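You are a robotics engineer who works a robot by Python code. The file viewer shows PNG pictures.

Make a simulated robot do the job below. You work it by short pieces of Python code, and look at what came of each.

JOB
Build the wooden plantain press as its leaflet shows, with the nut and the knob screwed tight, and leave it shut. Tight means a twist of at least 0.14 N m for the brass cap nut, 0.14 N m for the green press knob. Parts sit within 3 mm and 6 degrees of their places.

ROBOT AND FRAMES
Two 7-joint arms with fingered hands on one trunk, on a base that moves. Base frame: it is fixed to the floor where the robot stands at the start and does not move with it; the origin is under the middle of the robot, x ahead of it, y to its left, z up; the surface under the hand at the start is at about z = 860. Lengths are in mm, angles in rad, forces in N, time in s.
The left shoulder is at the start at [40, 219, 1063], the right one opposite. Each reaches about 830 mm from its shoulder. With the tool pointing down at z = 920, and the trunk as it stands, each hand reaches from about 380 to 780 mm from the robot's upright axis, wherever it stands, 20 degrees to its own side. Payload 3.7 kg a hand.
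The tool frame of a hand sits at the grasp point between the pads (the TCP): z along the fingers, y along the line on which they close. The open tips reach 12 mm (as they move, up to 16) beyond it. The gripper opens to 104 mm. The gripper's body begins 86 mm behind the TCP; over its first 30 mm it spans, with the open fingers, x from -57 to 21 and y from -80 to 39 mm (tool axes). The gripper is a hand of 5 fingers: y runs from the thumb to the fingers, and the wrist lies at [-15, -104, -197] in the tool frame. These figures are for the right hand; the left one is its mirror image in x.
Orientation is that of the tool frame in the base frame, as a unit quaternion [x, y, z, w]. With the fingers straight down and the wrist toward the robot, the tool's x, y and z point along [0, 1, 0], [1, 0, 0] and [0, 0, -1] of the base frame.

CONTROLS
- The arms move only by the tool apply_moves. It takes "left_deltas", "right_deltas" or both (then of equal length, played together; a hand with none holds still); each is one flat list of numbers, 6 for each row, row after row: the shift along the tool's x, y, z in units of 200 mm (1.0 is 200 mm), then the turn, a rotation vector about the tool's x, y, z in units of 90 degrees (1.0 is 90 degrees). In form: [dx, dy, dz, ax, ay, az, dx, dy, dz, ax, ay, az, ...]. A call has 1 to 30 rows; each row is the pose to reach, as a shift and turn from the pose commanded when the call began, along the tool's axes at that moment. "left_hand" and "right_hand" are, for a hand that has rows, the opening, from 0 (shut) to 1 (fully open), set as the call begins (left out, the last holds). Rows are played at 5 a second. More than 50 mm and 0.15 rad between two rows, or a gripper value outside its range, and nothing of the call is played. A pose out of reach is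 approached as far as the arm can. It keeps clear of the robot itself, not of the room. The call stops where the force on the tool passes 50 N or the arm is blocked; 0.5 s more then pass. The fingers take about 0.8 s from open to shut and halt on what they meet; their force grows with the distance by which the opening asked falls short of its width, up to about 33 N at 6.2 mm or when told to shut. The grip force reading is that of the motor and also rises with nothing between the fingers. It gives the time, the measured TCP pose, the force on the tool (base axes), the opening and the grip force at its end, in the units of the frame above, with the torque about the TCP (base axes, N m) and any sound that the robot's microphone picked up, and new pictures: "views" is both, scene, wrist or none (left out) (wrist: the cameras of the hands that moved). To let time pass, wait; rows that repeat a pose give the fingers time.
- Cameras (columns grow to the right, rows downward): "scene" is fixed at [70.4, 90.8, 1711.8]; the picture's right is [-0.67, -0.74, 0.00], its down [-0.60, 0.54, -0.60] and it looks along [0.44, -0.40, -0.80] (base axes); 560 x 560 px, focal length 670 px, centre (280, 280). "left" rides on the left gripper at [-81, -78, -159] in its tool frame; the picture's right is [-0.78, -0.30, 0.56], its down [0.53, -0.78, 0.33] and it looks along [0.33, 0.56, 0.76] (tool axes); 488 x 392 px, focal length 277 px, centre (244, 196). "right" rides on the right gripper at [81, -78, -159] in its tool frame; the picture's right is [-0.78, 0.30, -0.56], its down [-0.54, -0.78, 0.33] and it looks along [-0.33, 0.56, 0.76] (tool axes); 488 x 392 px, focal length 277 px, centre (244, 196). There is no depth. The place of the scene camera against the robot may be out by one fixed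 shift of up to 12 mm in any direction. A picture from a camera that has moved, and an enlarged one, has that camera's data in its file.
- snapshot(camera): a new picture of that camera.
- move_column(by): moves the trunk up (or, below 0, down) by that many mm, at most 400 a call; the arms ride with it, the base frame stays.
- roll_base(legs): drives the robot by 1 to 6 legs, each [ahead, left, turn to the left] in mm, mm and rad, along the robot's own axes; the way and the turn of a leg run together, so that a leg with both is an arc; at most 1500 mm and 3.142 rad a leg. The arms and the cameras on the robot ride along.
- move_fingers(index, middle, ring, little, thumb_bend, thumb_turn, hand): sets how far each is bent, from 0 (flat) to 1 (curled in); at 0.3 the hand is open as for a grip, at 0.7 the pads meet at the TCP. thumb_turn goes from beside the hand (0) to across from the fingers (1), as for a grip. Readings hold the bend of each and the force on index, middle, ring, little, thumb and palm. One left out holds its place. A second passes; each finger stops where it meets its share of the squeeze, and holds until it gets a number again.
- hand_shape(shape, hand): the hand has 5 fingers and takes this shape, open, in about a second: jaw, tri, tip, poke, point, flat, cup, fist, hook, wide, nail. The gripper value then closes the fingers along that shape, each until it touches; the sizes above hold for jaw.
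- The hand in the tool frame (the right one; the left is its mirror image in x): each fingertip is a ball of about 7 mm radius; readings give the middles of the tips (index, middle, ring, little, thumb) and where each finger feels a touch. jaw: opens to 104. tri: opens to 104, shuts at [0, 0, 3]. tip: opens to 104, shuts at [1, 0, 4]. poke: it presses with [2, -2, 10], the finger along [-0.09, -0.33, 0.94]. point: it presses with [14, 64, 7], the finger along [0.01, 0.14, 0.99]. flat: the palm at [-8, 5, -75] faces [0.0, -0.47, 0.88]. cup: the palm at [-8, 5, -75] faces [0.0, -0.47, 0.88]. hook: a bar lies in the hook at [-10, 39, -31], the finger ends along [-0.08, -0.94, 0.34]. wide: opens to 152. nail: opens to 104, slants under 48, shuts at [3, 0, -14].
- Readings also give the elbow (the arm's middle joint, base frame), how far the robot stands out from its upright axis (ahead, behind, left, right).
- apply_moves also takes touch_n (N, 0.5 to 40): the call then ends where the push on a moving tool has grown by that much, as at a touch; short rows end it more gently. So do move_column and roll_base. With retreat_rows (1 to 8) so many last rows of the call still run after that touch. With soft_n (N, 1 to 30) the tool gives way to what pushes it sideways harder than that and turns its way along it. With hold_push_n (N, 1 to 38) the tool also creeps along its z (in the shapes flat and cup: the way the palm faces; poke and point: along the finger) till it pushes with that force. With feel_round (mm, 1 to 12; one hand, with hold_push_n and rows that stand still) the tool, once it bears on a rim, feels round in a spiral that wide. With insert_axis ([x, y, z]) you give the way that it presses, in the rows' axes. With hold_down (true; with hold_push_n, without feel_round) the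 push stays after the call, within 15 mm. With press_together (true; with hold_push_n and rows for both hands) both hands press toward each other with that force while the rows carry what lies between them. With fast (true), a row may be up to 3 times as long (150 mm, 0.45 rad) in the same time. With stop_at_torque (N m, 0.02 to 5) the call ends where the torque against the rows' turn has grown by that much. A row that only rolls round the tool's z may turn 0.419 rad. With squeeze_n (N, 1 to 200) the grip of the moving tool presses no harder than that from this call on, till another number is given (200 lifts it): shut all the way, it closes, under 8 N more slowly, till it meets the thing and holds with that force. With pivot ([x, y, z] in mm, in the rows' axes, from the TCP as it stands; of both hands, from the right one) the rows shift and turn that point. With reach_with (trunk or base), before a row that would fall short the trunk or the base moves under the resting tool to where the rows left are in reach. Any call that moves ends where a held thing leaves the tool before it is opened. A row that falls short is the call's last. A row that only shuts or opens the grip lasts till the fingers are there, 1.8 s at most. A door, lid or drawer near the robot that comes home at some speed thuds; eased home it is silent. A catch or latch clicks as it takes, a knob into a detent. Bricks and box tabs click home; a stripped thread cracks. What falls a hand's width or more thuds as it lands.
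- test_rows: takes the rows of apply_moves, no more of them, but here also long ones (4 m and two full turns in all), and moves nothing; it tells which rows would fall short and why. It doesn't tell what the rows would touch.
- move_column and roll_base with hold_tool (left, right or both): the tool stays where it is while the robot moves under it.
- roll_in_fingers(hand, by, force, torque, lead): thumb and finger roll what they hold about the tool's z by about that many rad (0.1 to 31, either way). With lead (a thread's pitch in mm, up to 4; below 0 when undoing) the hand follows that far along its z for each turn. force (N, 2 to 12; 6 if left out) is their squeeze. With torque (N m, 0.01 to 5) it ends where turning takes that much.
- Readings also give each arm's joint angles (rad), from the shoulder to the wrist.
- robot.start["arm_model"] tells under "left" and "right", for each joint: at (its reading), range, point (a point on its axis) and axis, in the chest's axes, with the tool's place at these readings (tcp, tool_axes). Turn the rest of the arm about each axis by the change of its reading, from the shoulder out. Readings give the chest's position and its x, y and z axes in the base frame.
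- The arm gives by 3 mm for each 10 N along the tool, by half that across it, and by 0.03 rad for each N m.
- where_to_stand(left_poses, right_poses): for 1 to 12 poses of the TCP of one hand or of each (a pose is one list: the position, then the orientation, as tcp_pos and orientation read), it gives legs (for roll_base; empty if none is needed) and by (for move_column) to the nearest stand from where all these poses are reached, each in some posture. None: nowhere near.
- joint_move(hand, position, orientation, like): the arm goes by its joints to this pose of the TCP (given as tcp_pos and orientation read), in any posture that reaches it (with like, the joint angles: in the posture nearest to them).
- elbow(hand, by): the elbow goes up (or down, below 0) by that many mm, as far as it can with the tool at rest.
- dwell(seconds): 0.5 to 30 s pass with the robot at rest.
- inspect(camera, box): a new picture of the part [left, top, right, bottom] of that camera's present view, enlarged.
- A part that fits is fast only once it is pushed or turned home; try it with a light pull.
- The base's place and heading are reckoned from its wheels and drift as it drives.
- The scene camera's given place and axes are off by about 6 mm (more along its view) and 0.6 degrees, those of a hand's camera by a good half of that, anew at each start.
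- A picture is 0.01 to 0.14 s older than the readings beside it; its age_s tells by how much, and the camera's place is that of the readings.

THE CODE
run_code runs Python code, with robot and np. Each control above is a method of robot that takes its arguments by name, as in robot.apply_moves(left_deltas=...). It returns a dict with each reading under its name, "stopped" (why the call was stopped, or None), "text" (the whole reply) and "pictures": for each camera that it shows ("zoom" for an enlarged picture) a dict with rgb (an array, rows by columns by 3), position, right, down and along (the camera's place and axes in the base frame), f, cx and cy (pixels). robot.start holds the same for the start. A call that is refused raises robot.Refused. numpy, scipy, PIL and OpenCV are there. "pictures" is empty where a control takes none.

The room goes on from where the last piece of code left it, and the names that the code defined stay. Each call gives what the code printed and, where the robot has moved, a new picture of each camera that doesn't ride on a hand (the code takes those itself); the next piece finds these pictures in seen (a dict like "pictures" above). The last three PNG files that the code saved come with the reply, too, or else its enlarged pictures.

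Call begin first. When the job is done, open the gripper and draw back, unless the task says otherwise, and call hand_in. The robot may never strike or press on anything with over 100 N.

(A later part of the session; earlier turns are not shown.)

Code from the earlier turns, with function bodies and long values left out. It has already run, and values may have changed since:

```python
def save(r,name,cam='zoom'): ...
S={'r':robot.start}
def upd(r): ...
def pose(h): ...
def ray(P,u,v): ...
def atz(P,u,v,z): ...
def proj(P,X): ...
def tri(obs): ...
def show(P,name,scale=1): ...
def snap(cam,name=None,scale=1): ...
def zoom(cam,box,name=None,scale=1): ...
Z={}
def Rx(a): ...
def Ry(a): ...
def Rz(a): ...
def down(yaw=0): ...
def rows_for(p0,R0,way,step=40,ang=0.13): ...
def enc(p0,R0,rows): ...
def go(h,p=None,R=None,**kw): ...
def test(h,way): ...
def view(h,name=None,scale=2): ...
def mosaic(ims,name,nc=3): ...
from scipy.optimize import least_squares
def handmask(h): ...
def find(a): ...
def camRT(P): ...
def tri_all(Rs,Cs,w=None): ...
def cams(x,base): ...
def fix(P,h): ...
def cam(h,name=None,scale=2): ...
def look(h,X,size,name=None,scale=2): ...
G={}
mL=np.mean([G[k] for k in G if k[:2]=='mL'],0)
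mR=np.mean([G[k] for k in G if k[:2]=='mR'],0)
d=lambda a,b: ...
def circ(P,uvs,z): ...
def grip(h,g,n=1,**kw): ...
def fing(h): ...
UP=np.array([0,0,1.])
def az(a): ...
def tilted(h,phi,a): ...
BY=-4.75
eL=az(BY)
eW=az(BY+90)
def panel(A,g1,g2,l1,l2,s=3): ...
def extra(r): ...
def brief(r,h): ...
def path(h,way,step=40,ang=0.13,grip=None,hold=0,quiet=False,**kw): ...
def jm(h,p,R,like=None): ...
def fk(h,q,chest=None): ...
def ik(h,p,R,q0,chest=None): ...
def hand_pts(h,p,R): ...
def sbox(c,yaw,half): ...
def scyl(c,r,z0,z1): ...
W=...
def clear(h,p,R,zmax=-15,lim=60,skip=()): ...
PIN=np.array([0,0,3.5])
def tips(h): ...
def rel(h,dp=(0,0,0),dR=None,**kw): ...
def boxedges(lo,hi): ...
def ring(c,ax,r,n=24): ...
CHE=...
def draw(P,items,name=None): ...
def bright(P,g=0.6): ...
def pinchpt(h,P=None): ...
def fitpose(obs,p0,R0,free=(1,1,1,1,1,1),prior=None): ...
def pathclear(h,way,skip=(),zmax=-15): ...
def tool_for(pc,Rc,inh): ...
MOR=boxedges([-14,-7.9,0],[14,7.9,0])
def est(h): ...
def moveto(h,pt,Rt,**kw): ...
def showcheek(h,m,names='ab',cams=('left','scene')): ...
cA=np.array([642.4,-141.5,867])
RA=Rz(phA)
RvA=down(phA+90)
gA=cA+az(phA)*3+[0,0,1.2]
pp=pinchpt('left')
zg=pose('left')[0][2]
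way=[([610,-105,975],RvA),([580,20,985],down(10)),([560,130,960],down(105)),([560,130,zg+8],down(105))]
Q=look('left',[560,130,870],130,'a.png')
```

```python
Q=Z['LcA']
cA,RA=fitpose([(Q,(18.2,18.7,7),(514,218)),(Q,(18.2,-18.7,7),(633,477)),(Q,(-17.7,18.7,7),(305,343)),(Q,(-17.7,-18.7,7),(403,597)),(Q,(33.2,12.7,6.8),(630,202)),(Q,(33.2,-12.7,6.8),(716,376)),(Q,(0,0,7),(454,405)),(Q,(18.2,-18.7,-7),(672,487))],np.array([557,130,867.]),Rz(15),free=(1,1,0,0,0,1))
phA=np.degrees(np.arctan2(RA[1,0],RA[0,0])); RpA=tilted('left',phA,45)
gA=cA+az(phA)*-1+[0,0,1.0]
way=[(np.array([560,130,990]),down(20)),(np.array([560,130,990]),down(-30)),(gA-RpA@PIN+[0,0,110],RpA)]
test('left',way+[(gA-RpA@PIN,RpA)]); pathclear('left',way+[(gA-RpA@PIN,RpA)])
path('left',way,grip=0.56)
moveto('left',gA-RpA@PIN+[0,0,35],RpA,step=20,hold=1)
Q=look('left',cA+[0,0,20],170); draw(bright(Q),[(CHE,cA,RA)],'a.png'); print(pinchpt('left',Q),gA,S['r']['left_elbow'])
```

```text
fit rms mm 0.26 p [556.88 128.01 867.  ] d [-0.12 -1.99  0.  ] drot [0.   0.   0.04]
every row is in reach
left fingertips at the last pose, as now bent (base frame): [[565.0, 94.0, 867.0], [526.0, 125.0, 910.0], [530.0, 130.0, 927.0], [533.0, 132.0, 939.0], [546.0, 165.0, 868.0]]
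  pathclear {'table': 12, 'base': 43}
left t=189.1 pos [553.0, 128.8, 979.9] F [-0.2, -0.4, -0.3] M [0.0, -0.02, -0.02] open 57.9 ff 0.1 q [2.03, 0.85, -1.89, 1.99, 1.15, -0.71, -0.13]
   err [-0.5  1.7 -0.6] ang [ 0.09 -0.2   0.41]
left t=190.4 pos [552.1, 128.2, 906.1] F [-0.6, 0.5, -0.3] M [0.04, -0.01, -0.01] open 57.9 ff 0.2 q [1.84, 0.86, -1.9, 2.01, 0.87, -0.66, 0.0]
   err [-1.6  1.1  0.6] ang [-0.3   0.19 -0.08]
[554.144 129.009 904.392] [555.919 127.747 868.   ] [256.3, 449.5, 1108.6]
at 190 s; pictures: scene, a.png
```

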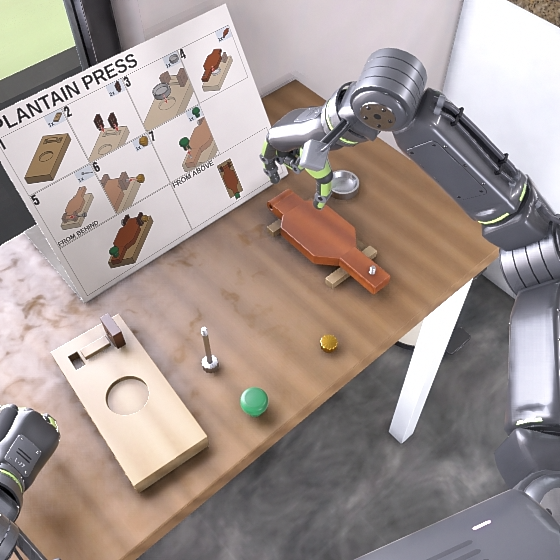

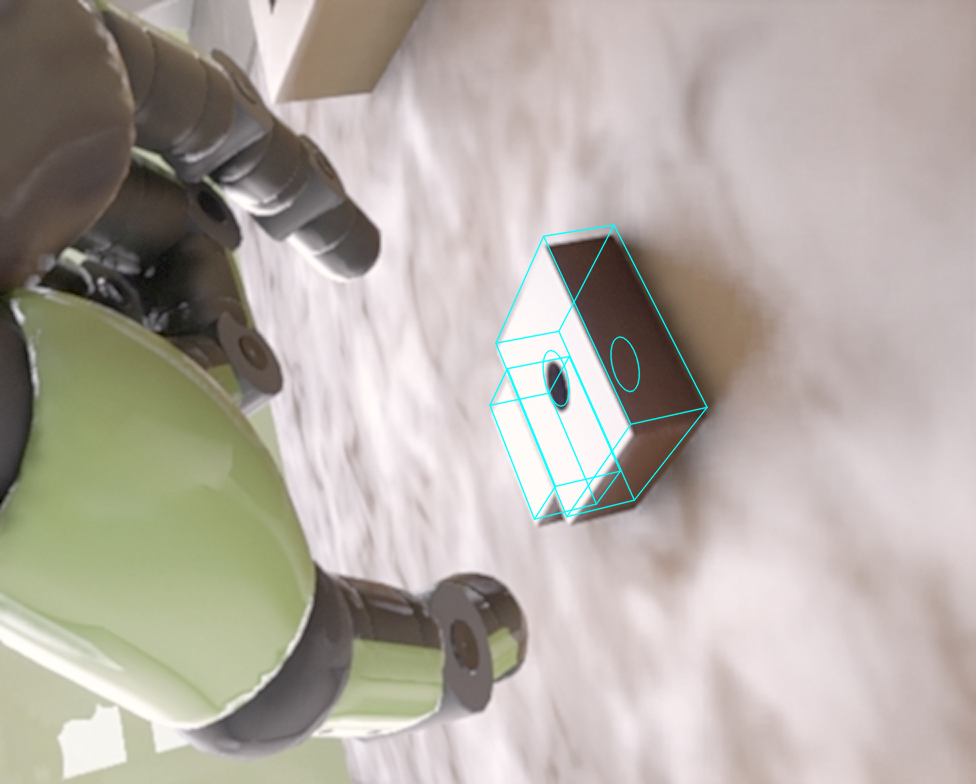

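```python
cA=cA+[-0.3,1.2,0]; gA=gA+[-0.3,1.2,0]
rel('left',gA-pinchpt('left',Q),step=8,touch_n=3)
pp=pinchpt('left'); print(pp,gA)
if np.linalg.norm(pp-gA)>1.5:
    rel('left',gA-pp,step=3,touch_n=3); print(pinchpt('left'))
grip('left',0.0,5,squeeze_n=14)
p,R=est('left'); inh=(R.T@(cA-p),R.T@RA); print(inh)
rel('left',[0,0,40],step=10); fing('left')
Rc=np.array([-UP,-eL,eW]).T
pt,Rt=tool_for(np.r_[mL[:2],908.2+35],Rc,inh)
way=[(pose('left')[0]+[0,0,80],pose('left')[1]),([580,70,1010],down(-35)),(pt+[0,10,60],Rt),(pt,Rt)]
test('left',way)
if pathclear('left',way)>20 and S['r']['left_opening']>25:
    path('left',way[:3],step=30,ang=0.11); moveto('left',pt,Rt,step=20,hold=1); fing('left')
    go('right',[560,-180,1010],Rx(10)@down(20))
Qs=[look(c,np.r_[mL[:2],925],130) for c in ('left','right','scene')]
p,R=Qs[0]['tp2'],Qs[0]['tR2']; pc,Rcc=p+R@inh[0],R@inh[1]
for Q,n in zip(Qs,'abc'): draw(bright(Q,.75),[(CHE,pc,Rcc),(MOR,mL,Rz(BY),(255,0,0))],n+'.png')
```

```text
left t=192.4 pos [555.1, 126.6, 869.7] F [-0.7, 0.3, 2.7] M [0.07, 0.01, 0.0] open 57.9 ff 0.1 q [1.74, 0.85, -1.91, 2.0, 0.73, -0.63, 0.08]
   err [ 1.5 -1.5 -0. ] ang [ 0.01 -0.04  0.01]
[556.603 128.26  867.572] [555.619 128.947 868.   ]
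  left tip open 35.8 ff 0.1 bend [0.6, 0.93, 0.95, 0.96, 0.52, 1.0] forces [1.9, 0.1, 0.0, 0.0, 0.8, 0.1] 
    tips [[0.3, 19.8, 4.2], [9.1, -4.1, -47.2], [25.5, -6.9, -56.3], [35.7, -8.6, -61.7], [0.6, -33.4, 3.0]] stopped None
(array([-0.487, -2.341,  4.72 ]), array([[ 0.707,  0.003,  0.707],
       [-0.003, -1.   ,  0.006],
       [ 0.707, -0.006, -0.707]]))
left t=195.2 pos [554.5, 126.4, 910.3] F [1.0, 0.8, -0.3] M [0.01, 0.0, 0.02] open 30.9 ff 6.0 q [1.85, 0.85, -1.9, 2.0, 0.89, -0.65, -0.0]
   err [-0.8  0.2  0.2] ang [ 0.01  0.26 -0.11]
  left tip open 30.9 ff 6.0 bend [0.62, 0.99, 1.0, 1.0, 0.55, 1.0] forces [5.8, 0.0, 0.1, 0.1, 5.9, 0.1] 
    tips [[0.0, 17.3, 4.4], [8.4, -3.3, -55.7], [25.4, -7.3, -64.0], [35.7, -8.6, -69.3], [-0.7, -31.3, 3.4]] stopped None
every row is in reach
left fingertips at the last pose, as now bent (base frame): [[633.0, -1.0, 942.0], [616.0, 49.0, 979.0], [614.0, 67.0, 973.0], [613.0, 78.0, 969.0], [584.0, 4.0, 943.0]]
  pathclear {'base': 45}
left t=200.1 pos [614.7, 14.2, 1003.9] F [-0.4, 0.0, -0.7] M [-0.03, 0.0, -0.02] open 30.9 ff 6.7 q [1.84, 0.57, -1.75, 1.42, 1.8, -0.6, 1.02]
   err [-0.5  0.7 -2.3] ang [-0.11 -0.15 -0.13]
left t=201.2 pos [614.8, 2.9, 945.6] F [0.0, -0.1, -0.2] M [0.0, 0.02, 0.0] open 30.9 ff 6.7 q [1.79, 0.55, -1.85, 1.45, 1.72, -0.46, 1.09]
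   err [-0.  -0.2  0.1] ang [ 0.13 -0.23  0.  ]
  left tip open 30.9 ff 6.7 bend [0.62, 1.0, 1.0, 1.0, 0.55, 1.0] forces [5.9, 0.0, 0.0, 0.0, 5.8, 0.0] 
    tips [[0.0, 17.3, 4.4], [8.3, -1.6, -59.3], [25.2, -3.9, -66.1], [37.8, -5.7, -69.6], [1.4, -32.1, 2.4]] stopped None
right t=202.7 pos [561.9, -178.6, 1011.3] F [0.8, 0.3, 0.5] M [0.0, -0.02, 0.01] open 57.9 ff 0.1 q [1.46, 0.76, -0.92, 1.62, 1.32, -1.45, 0.48]
   err [1.9 1.4 1.3] ang [-0.29  0.08 -0.21]
at 203 s; pictures: scene, a.png, b.png, c.png
```

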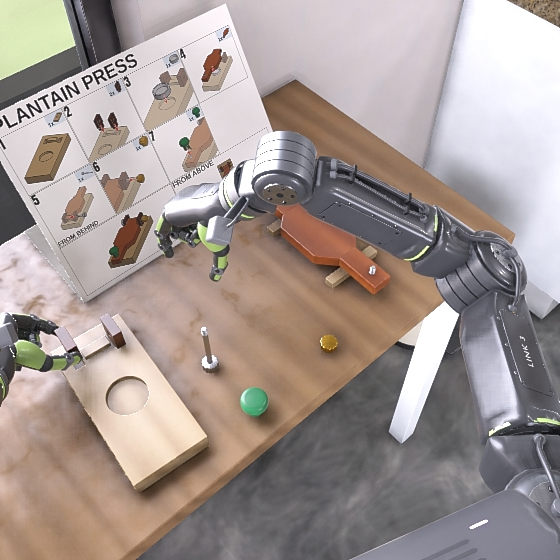

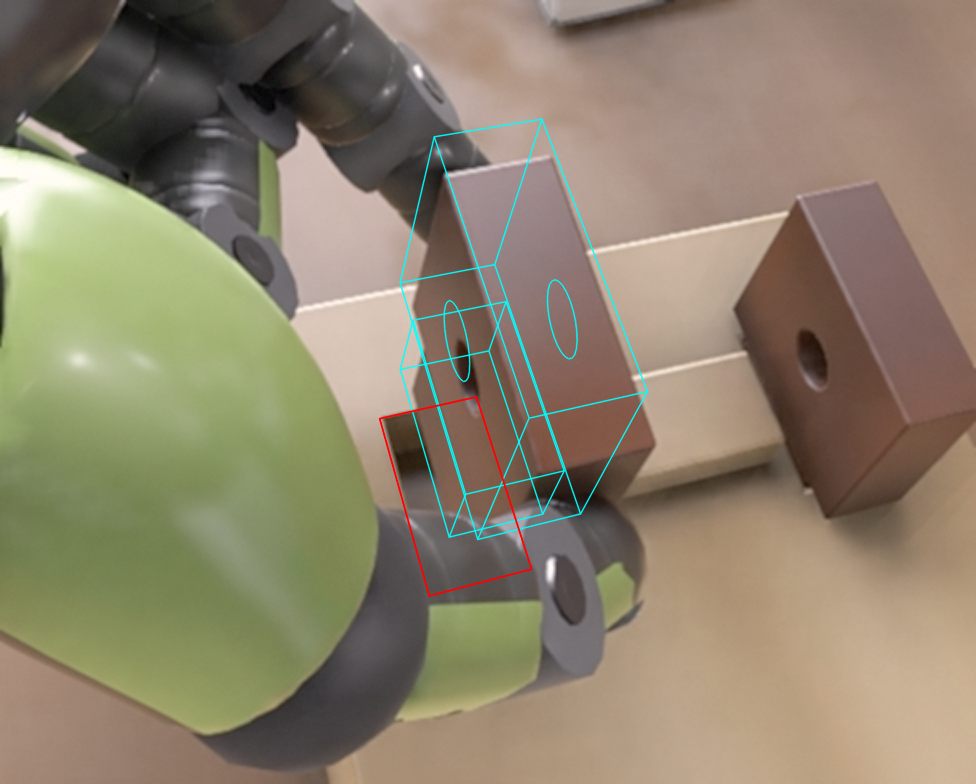

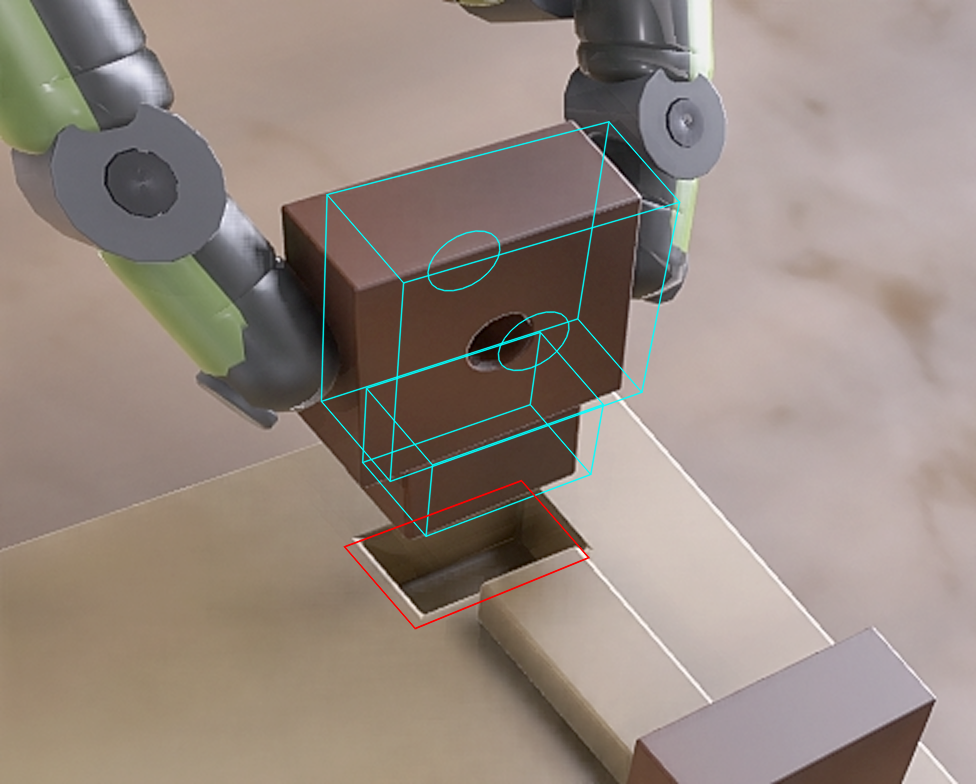

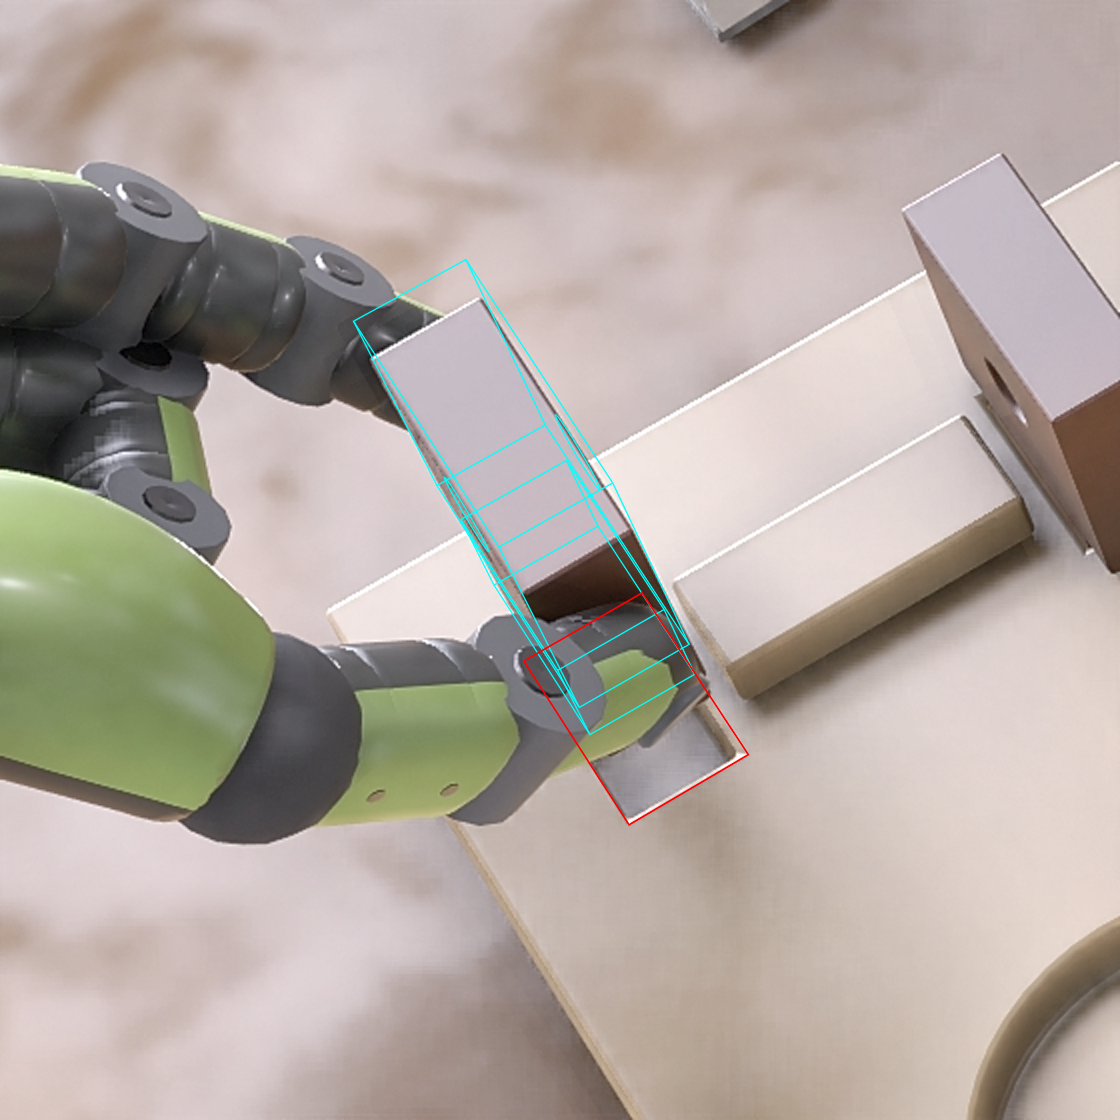

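```python
grip('left',0.0,4,squeeze_n=14)
Qs=[look(c,np.r_[mL[:2],925],130) for c in ('left','right','scene')]
for Q,n in zip(Qs,'abc'): show(bright(Q,.75),n+'.png')
```

```text
left tip open 30.9 ff 6.4 bend [0.62, 1.0, 1.0, 1.0, 0.55, 1.0] forces [5.8, 0.0, 0.1, 0.0, 5.8, 0.0] 
    tips [[0.0, 17.3, 4.4], [8.3, -1.6, -59.3], [25.2, -3.9, -66.1], [37.8, -5.7, -69.6], [1.4, -32.1, 2.4]] stopped None
at 204 s; pictures: scene, a.png, b.png, c.png
```

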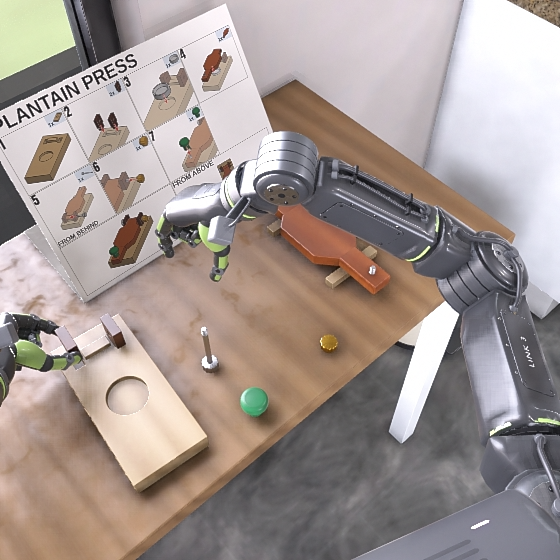

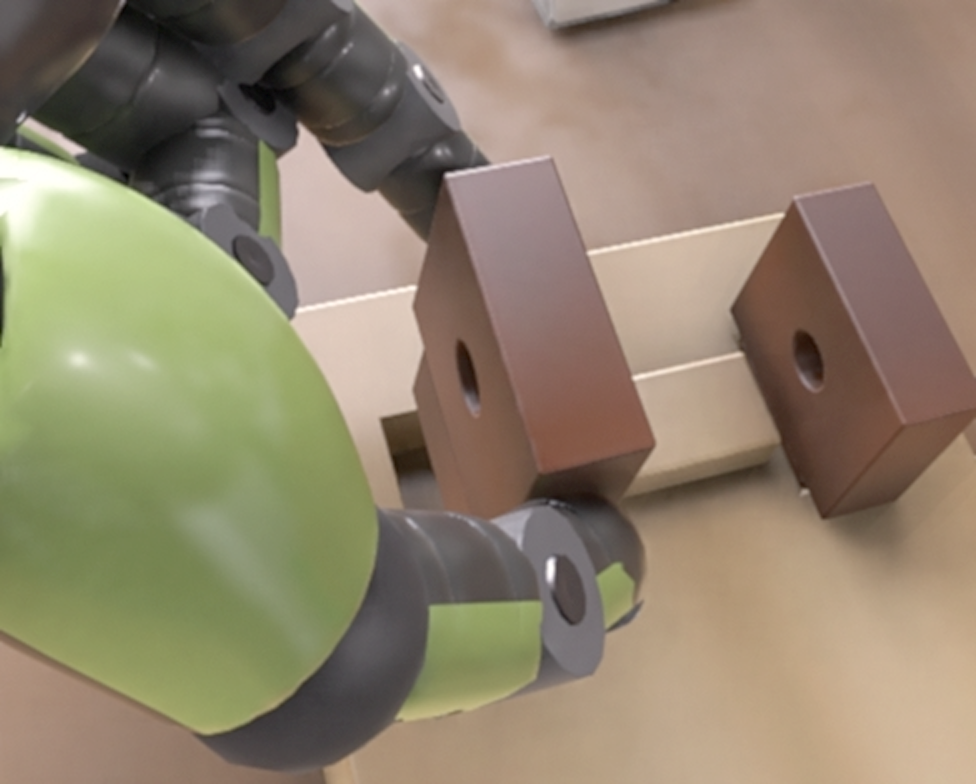

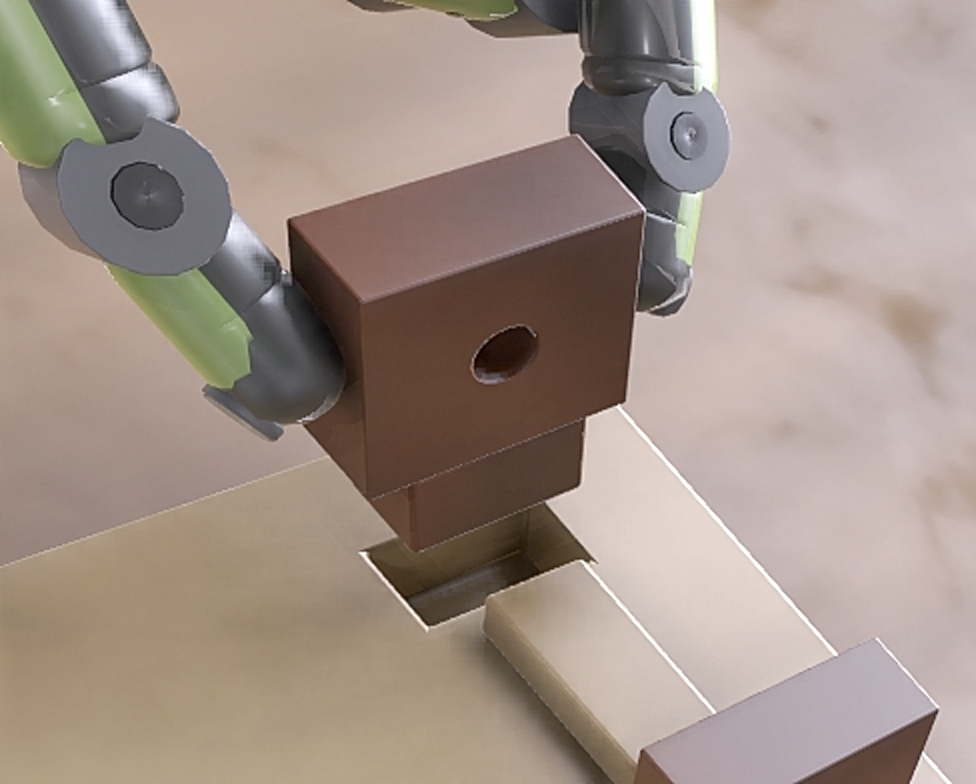

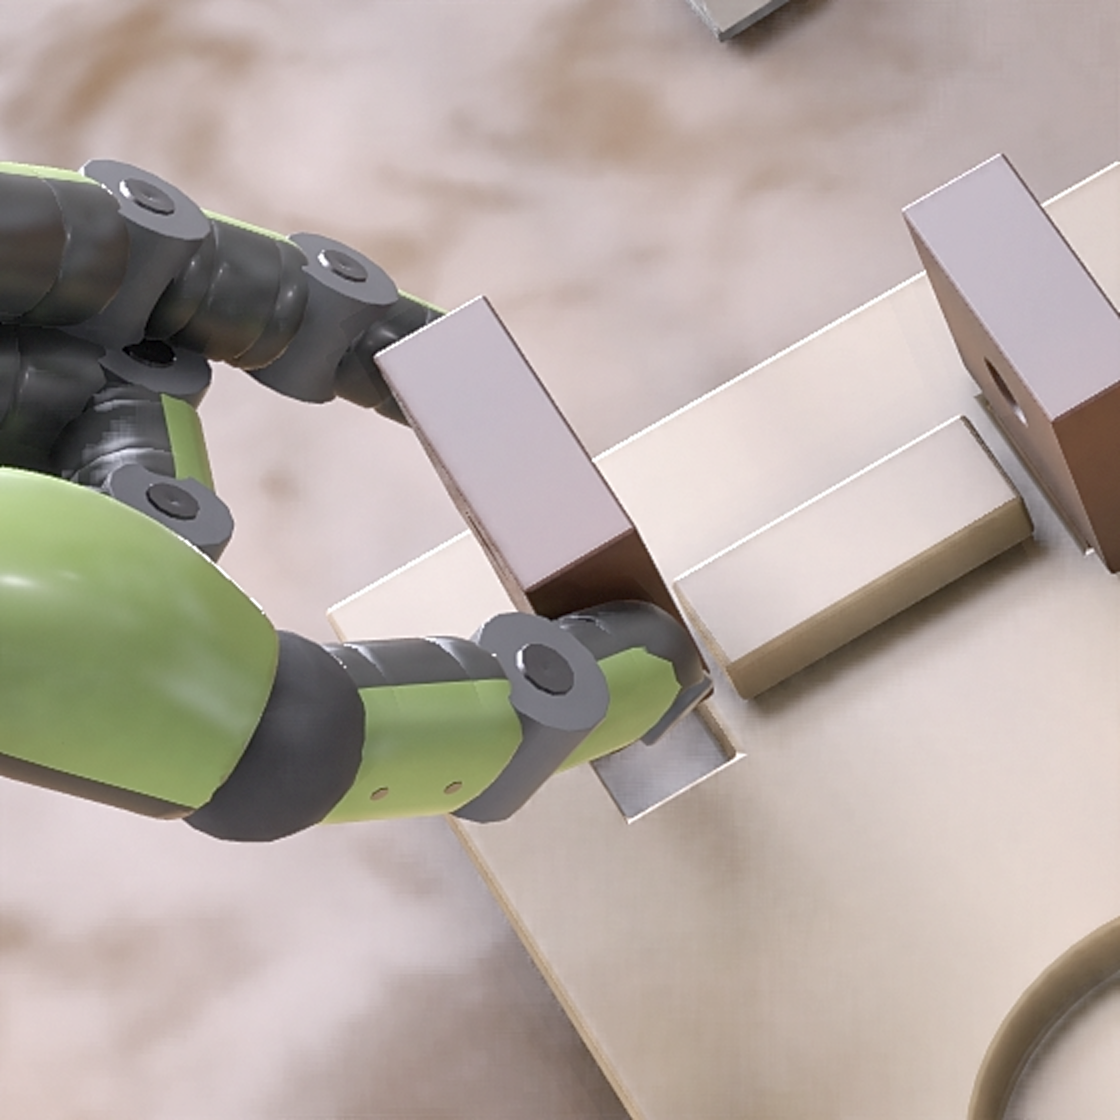

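```python
def recal(P,obs):
    P=dict(P); C=P['position'].copy()
    def fun(x):
        P['position']=C+x
        return np.r_[np.concatenate([(proj(P,X)-uv)*((X-P['position'])@P['along'])/P['f']/0.2 for X,uv in obs]),x/1.0]
    s=least_squares(fun,np.zeros(3)); P['position']=C+s.x; print('  recal',s.x.round(2),'rms',np.sqrt((s.fun[:-3]**2).mean()).round(2)*0.2); P['shift']=s.x; return P
def bp(m,l,w,z): return np.r_[m[:2],z]+l*eL+w*eW
L_,R_,S_=Qs
L_=recal(L_,[(bp(mR,18.7,7,925.9),(794,198)),(bp(mR,18.7,-7,925.9),(873,183)),(bp(mR,-18.7,7,925.9),(905,425)),(bp(mR,-18.7,7,890),(824,519)),(G['mL_fl'],(380,417))])
R_=recal(R_,[(G['mL_nl'],(358,552)),(G['mL_nr'],(428,630)),(G['mL_fr'],(598,563)),(bp(mR,18.7,7,925.9),(877,638)),(bp(mR,18.7,-7,925.9),(938,710)),(bp(mR,-18.7,7,925.9),(641,750))])
ob=[(L_,(-17.7,-18.7,7),(444,176)),(L_,(-17.7,-18.7,-7),(551,156)),(L_,(-17.7,18.7,7),(540,474)),(L_,(-17.7,18.7,-7),(655,447)),(L_,(18.2,-18.7,7),(413,307)),(L_,(0,0,7),(468,377)),(L_,(33.2,-12.7,6.8),(413,392)),
(R_,(-17.7,18.7,7),(288,221)),(R_,(-17.7,18.7,-7),(362,304)),(R_,(-17.7,-18.7,7),(577,134)),(R_,(-17.7,-18.7,-7),(644,210)),(R_,(18.2,18.7,-7),(369,499)),(R_,(18.2,-18.7,-7),(626,402)),(R_,(33.2,12.7,-6.8),(415,552)),(R_,(33.2,-12.7,-6.8),(581,483)),(R_,(0,0,-7),(505,354)),
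(S_,(-17.7,-18.7,7),(374,356)),(S_,(-17.7,-18.7,-7),(483,296)),(S_,(-17.7,18.7,7),(526,593)),(S_,(-17.7,18.7,-7),(635,526))]
pc,Rcc=fitpose(ob,np.r_[mL[:2],943],Rc)
p,R=L_['tp2']+L_['shift'],L_['tR2']; inh=(R.T@(pc-p),R.T@Rcc)
pt,Rt=tool_for(np.r_[mL[:2],908.2+15+3],Rc,inh)
moveto('left',pt-L_['shift'],Rt,step=6,touch_n=3)
Qs=[look(c,np.r_[mL[:2],905],100) for c in ('left','right','scene')]
p,R=Qs[0]['tp2'],Qs[0]['tR2']; pc,Rcc=p+R@inh[0],R@inh[1]; print(pc+Rcc@[33.2,0,0],mL)
for Q,n in zip(Qs[1:],'abc'): draw(bright(Q,.75),[(CHE,np.r_[mL[:2],926.2],Rc),(MOR,mL,Rz(BY),(255,0,0))],n+'.png')
```

```text
recal [-0.61  0.48  0.63] rms 0.248
  recal [-1.15  0.12  0.9 ] rms 0.20800000000000002
  fit rms mm 0.26 p [607.7    0.59 941.87] d [-4.88  0.57 -1.13] drot [-0.9  -2.56 -0.13]
left t=205.4 pos [619.9, 2.0, 930.5] F [-0.7, -0.1, 0.2] M [-0.01, 0.0, -0.01] open 30.9 ff 6.4 q [1.76, 0.52, -1.83, 1.39, 1.76, -0.51, 1.04]
   err [-0.3 -0.4  1.2] ang [ 0.18 -0.12  0.16]
[612.671  -0.975 893.614] [612.587   0.026 890.124]
at 205 s; pictures: scene, a.png, b.png
```

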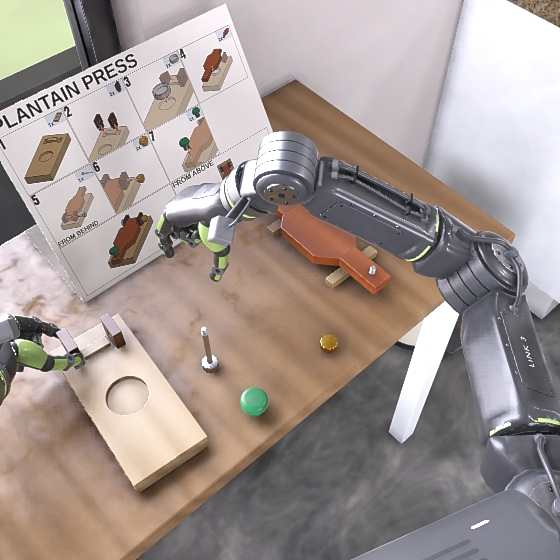

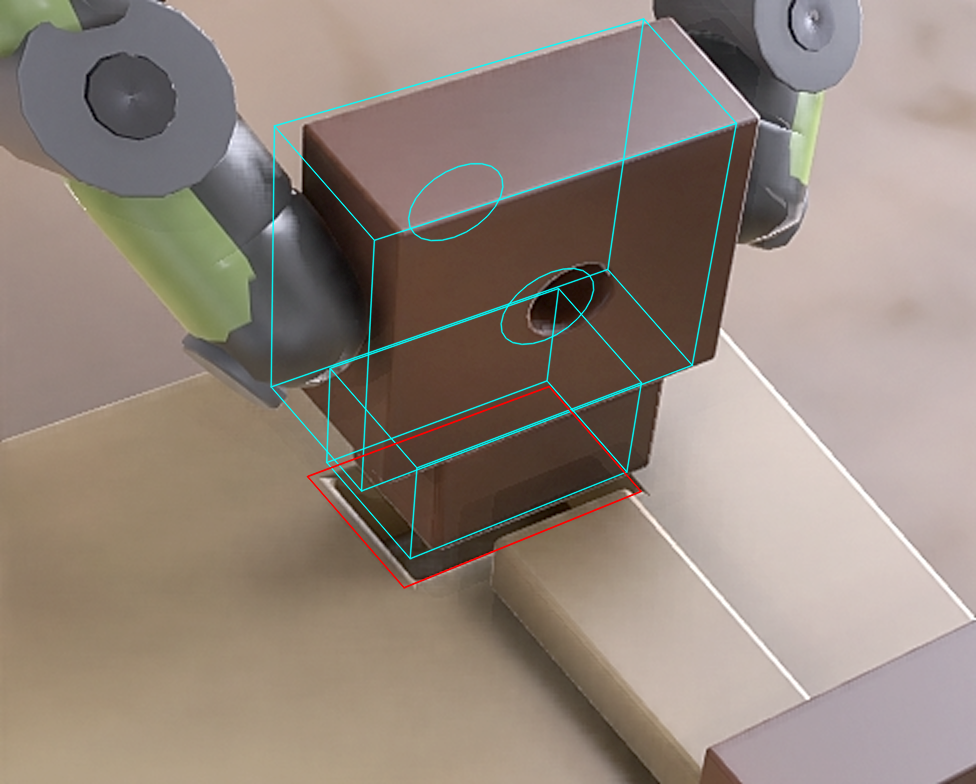

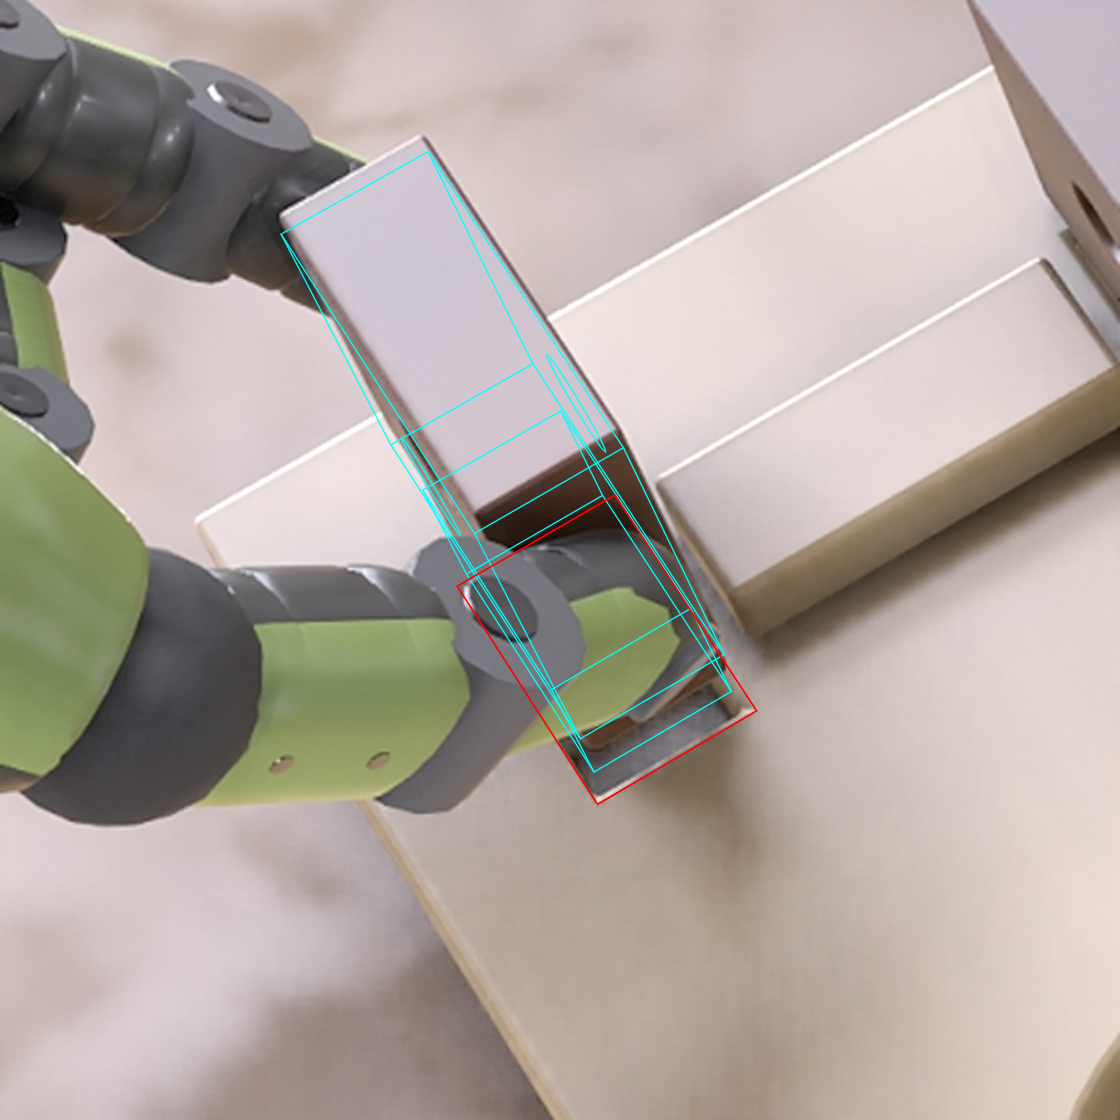

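```python
R_=recal(Qs[1],[(G['mL_nl'],(317,477)),(G['mL_nr'],(413,588)),(G['mL_fr'],(650,495)),(bp(mR,-18.7,7,925.9),(707,750))]); S_=Qs[2]
ob=[(R_,(-17.7,18.7,7),(303,126)),(R_,(-17.7,18.7,-7),(401,234)),(R_,(-17.7,-18.7,7),(669,17)),(R_,(-17.7,-18.7,-7),(758,119)),(R_,(18.2,-18.7,-7),(714,358)),(R_,(33.2,12.7,-6.8),(432,550)),(R_,(33.2,-12.7,-6.8),(649,465)),(R_,(0,0,-7),(567,299)),
(S_,(-17.7,-18.7,7),(279,217)),(S_,(-17.7,-18.7,-7),(422,136)),(S_,(-17.7,18.7,7),(476,514)),(S_,(-17.7,18.7,-7),(618,430)),(S_,(33.2,12.7,6.8),(590,751))]
pc,Rcc=fitpose(ob,np.r_[mL[:2],926.2],Rc); e=pc+Rcc@[33.2,0,0]-mL; print(e)
p,R=pose('left'); dxy=np.r_[-e[:2],0]
path('left',[(p+dxy,R),(p+dxy,R),(p+dxy+[0,0,-12],R)],step=1.5,touch_n=3.5)
Qs=showcheek('left',mL,cams=('right','scene')); fing('left')
```

```text
recal [-0.37  0.76 -0.32] rms 0.11599999999999999
  fit rms mm 0.22 p [613.71  -0.53 927.19] d [ 1.12 -0.55  0.99] drot [ 0.27 -0.24  0.21]
[ 1.261 -0.4    3.869]
left t=207.8 pos [619.0, 0.7, 923.0] F [0.0, 0.4, 0.2] M [0.03, 0.0, 0.01] open 30.8 ff 10.2 q [1.75, 0.52, -1.84, 1.4, 1.75, -0.5, 1.05]
   !! stopped in row 9 (left hand): the force on the tool changed by as much as was asked; the commanded pose now lies on the row's line, as far along as the tool got
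   err [ 0.4 -1.7  4.5] ang [-0.18 -0.02 -0.07]
tenon end [612.161  -2.33  886.915] mortise [612.587   0.026 890.124]
  left tip open 30.8 ff 10.2 bend [0.62, 1.0, 1.0, 1.0, 0.57, 1.0] forces [9.1, 0.0, 0.1, 0.0, 9.0, 0.0] 
    tips [[0.0, 17.3, 4.4], [8.3, -1.6, -59.3], [25.2, -3.9, -66.1], [37.8, -5.7, -69.6], [2.7, -31.3, 2.4]] stopped stopped in row 9 (left hand): the force on the tool changed by as much as was asked; the commanded pose now lies on the row's line, as far along as the tool got
at 208 s; pictures: scene, a.png, b.png
```

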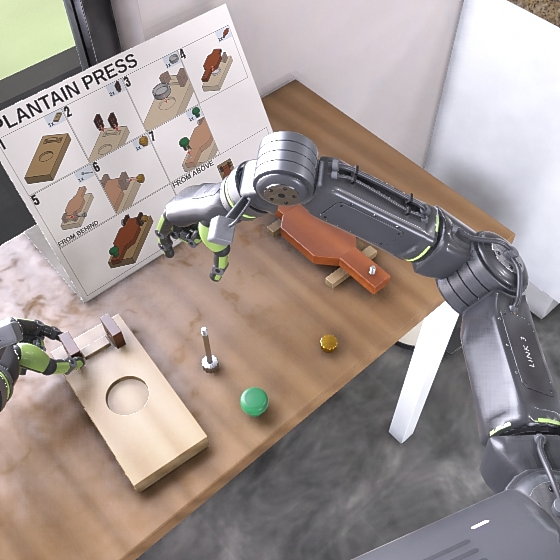

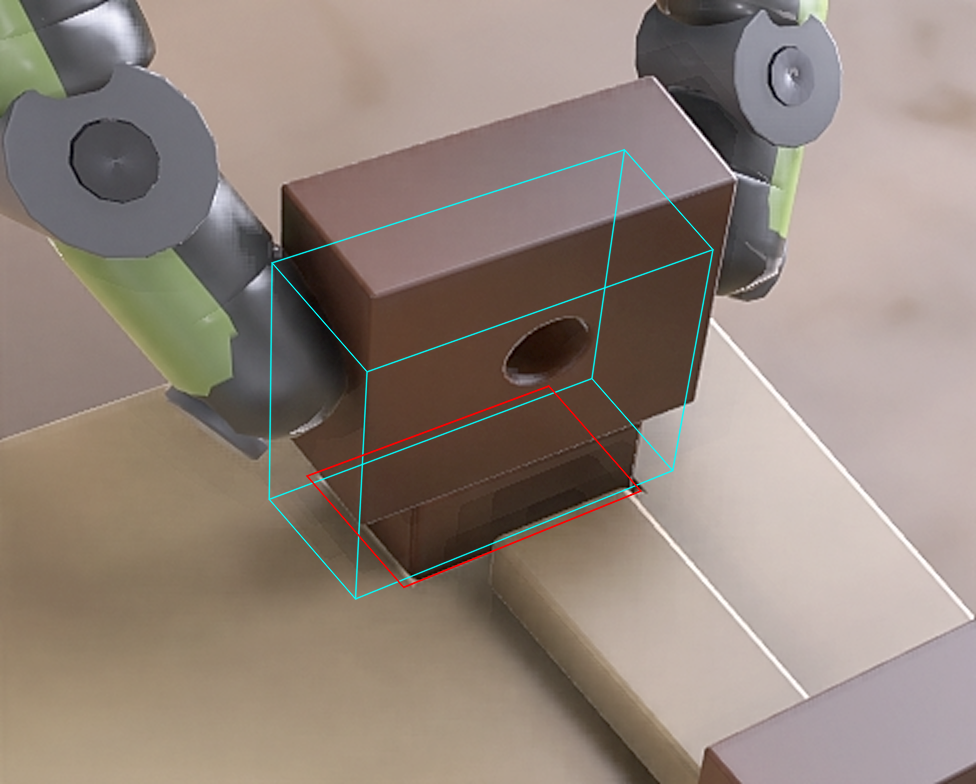

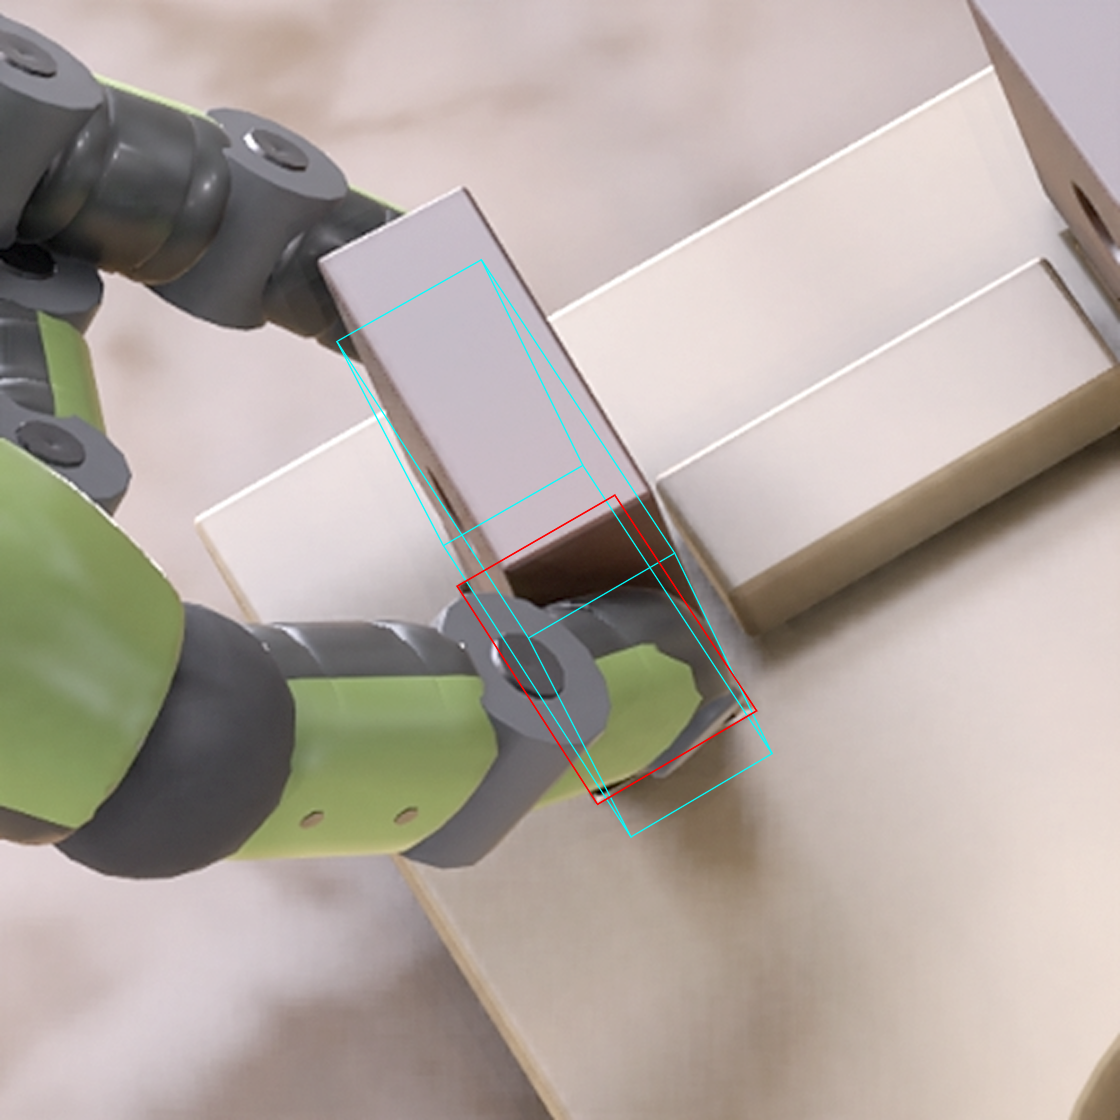

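```python
p,R=pose('left'); dxy=np.array([0,1.2,0])
path('left',[(p+dxy,R),(p+dxy+[0,0,-13],R)],step=1.5,touch_n=6)
Qs=showcheek('left',mL,cams=('right','scene')); fing('left')
```

```text
left t=210.0 pos [619.8, 3.0, 911.5] F [0.5, -0.1, 0.3] M [0.01, -0.01, -0.02] open 32.6 ff 7.1 q [1.72, 0.52, -1.84, 1.4, 1.73, -0.48, 1.05]
   err [0.8 1.1 1.5] ang [0. 0. 0.]
tenon end [612.256   0.46  875.136] mortise [612.587   0.026 890.124]
  left tip open 32.6 ff 7.1 bend [0.62, 1.0, 1.0, 1.0, 0.55, 1.0] forces [5.8, 0.0, 0.1, 0.0, 5.5, 0.1] 
    tips [[0.0, 17.3, 4.4], [8.3, -1.6, -59.3], [25.2, -3.9, -66.1], [37.0, -5.1, -71.1], [-0.8, -31.6, 2.2]] stopped None
at 210 s; pictures: scene, a.png, b.png
```

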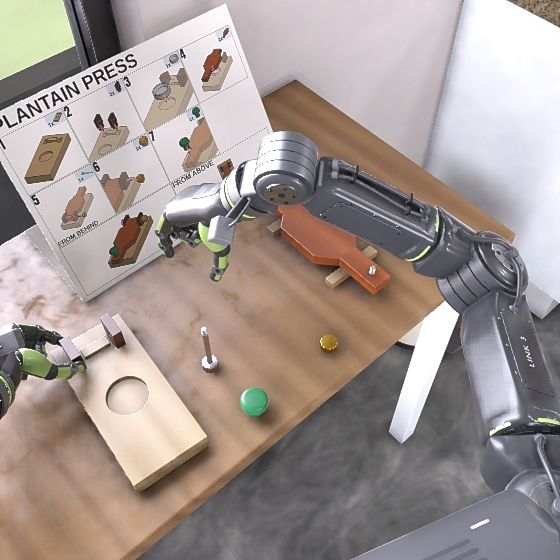

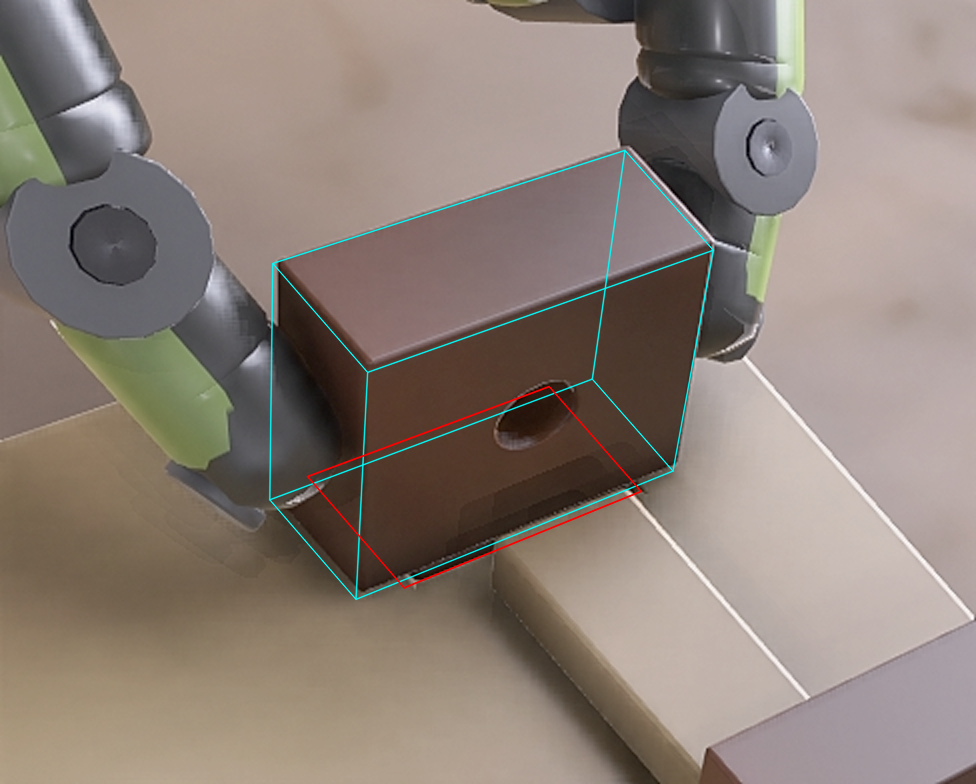

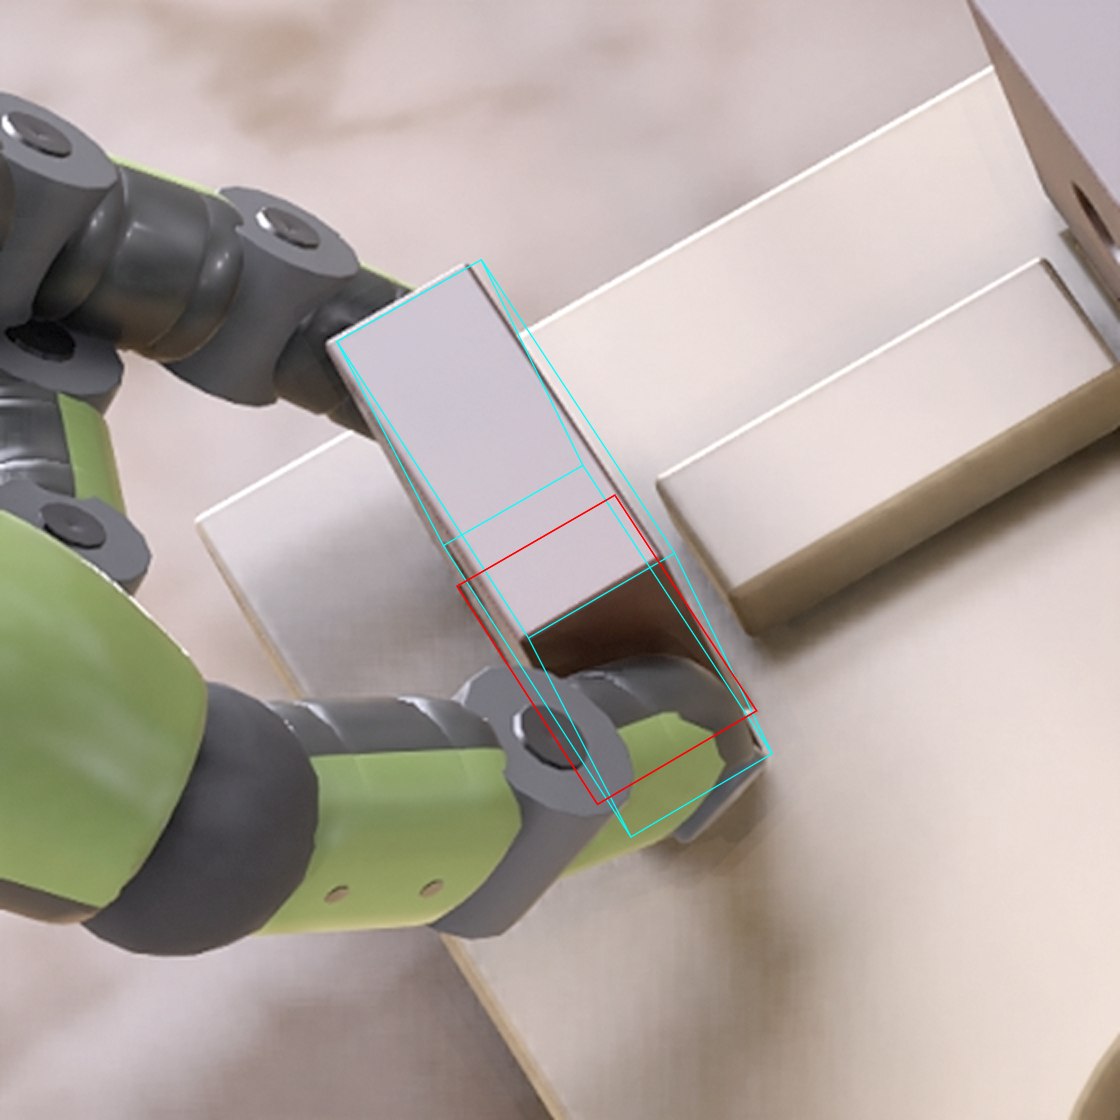

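```python
r=rel('left',[0,-0.5,-5],step=1,touch_n=8)
print(upd(robot.dwell(seconds=0.6))['left_contact_force']); fing('left')
```

```text
left t=211.7 pos [620.2, 3.5, 909.7] F [1.2, 0.7, 5.1] M [0.01, 0.02, -0.03] open 31.6 ff 13.9 q [1.72, 0.52, -1.84, 1.39, 1.73, -0.48, 1.05]
   !! heard: snap
   err [0.4 1.  3.2] ang [-0.18 -0.11  0.14]
[-0.2, 0.6, 4.8]
  left tip open 31.3 ff 14.2 bend [0.63, 1.0, 1.0, 1.0, 0.55, 1.0] forces [12.5, 0.0, 0.0, 0.0, 13.2, 0.0] 
    tips [[-0.7, 16.2, 4.2], [8.3, -1.6, -59.3], [25.2, -3.9, -66.1], [37.0, -5.1, -71.1], [-0.8, -31.3, 2.9]] stopped None
at 212 s; pictures: scene
```

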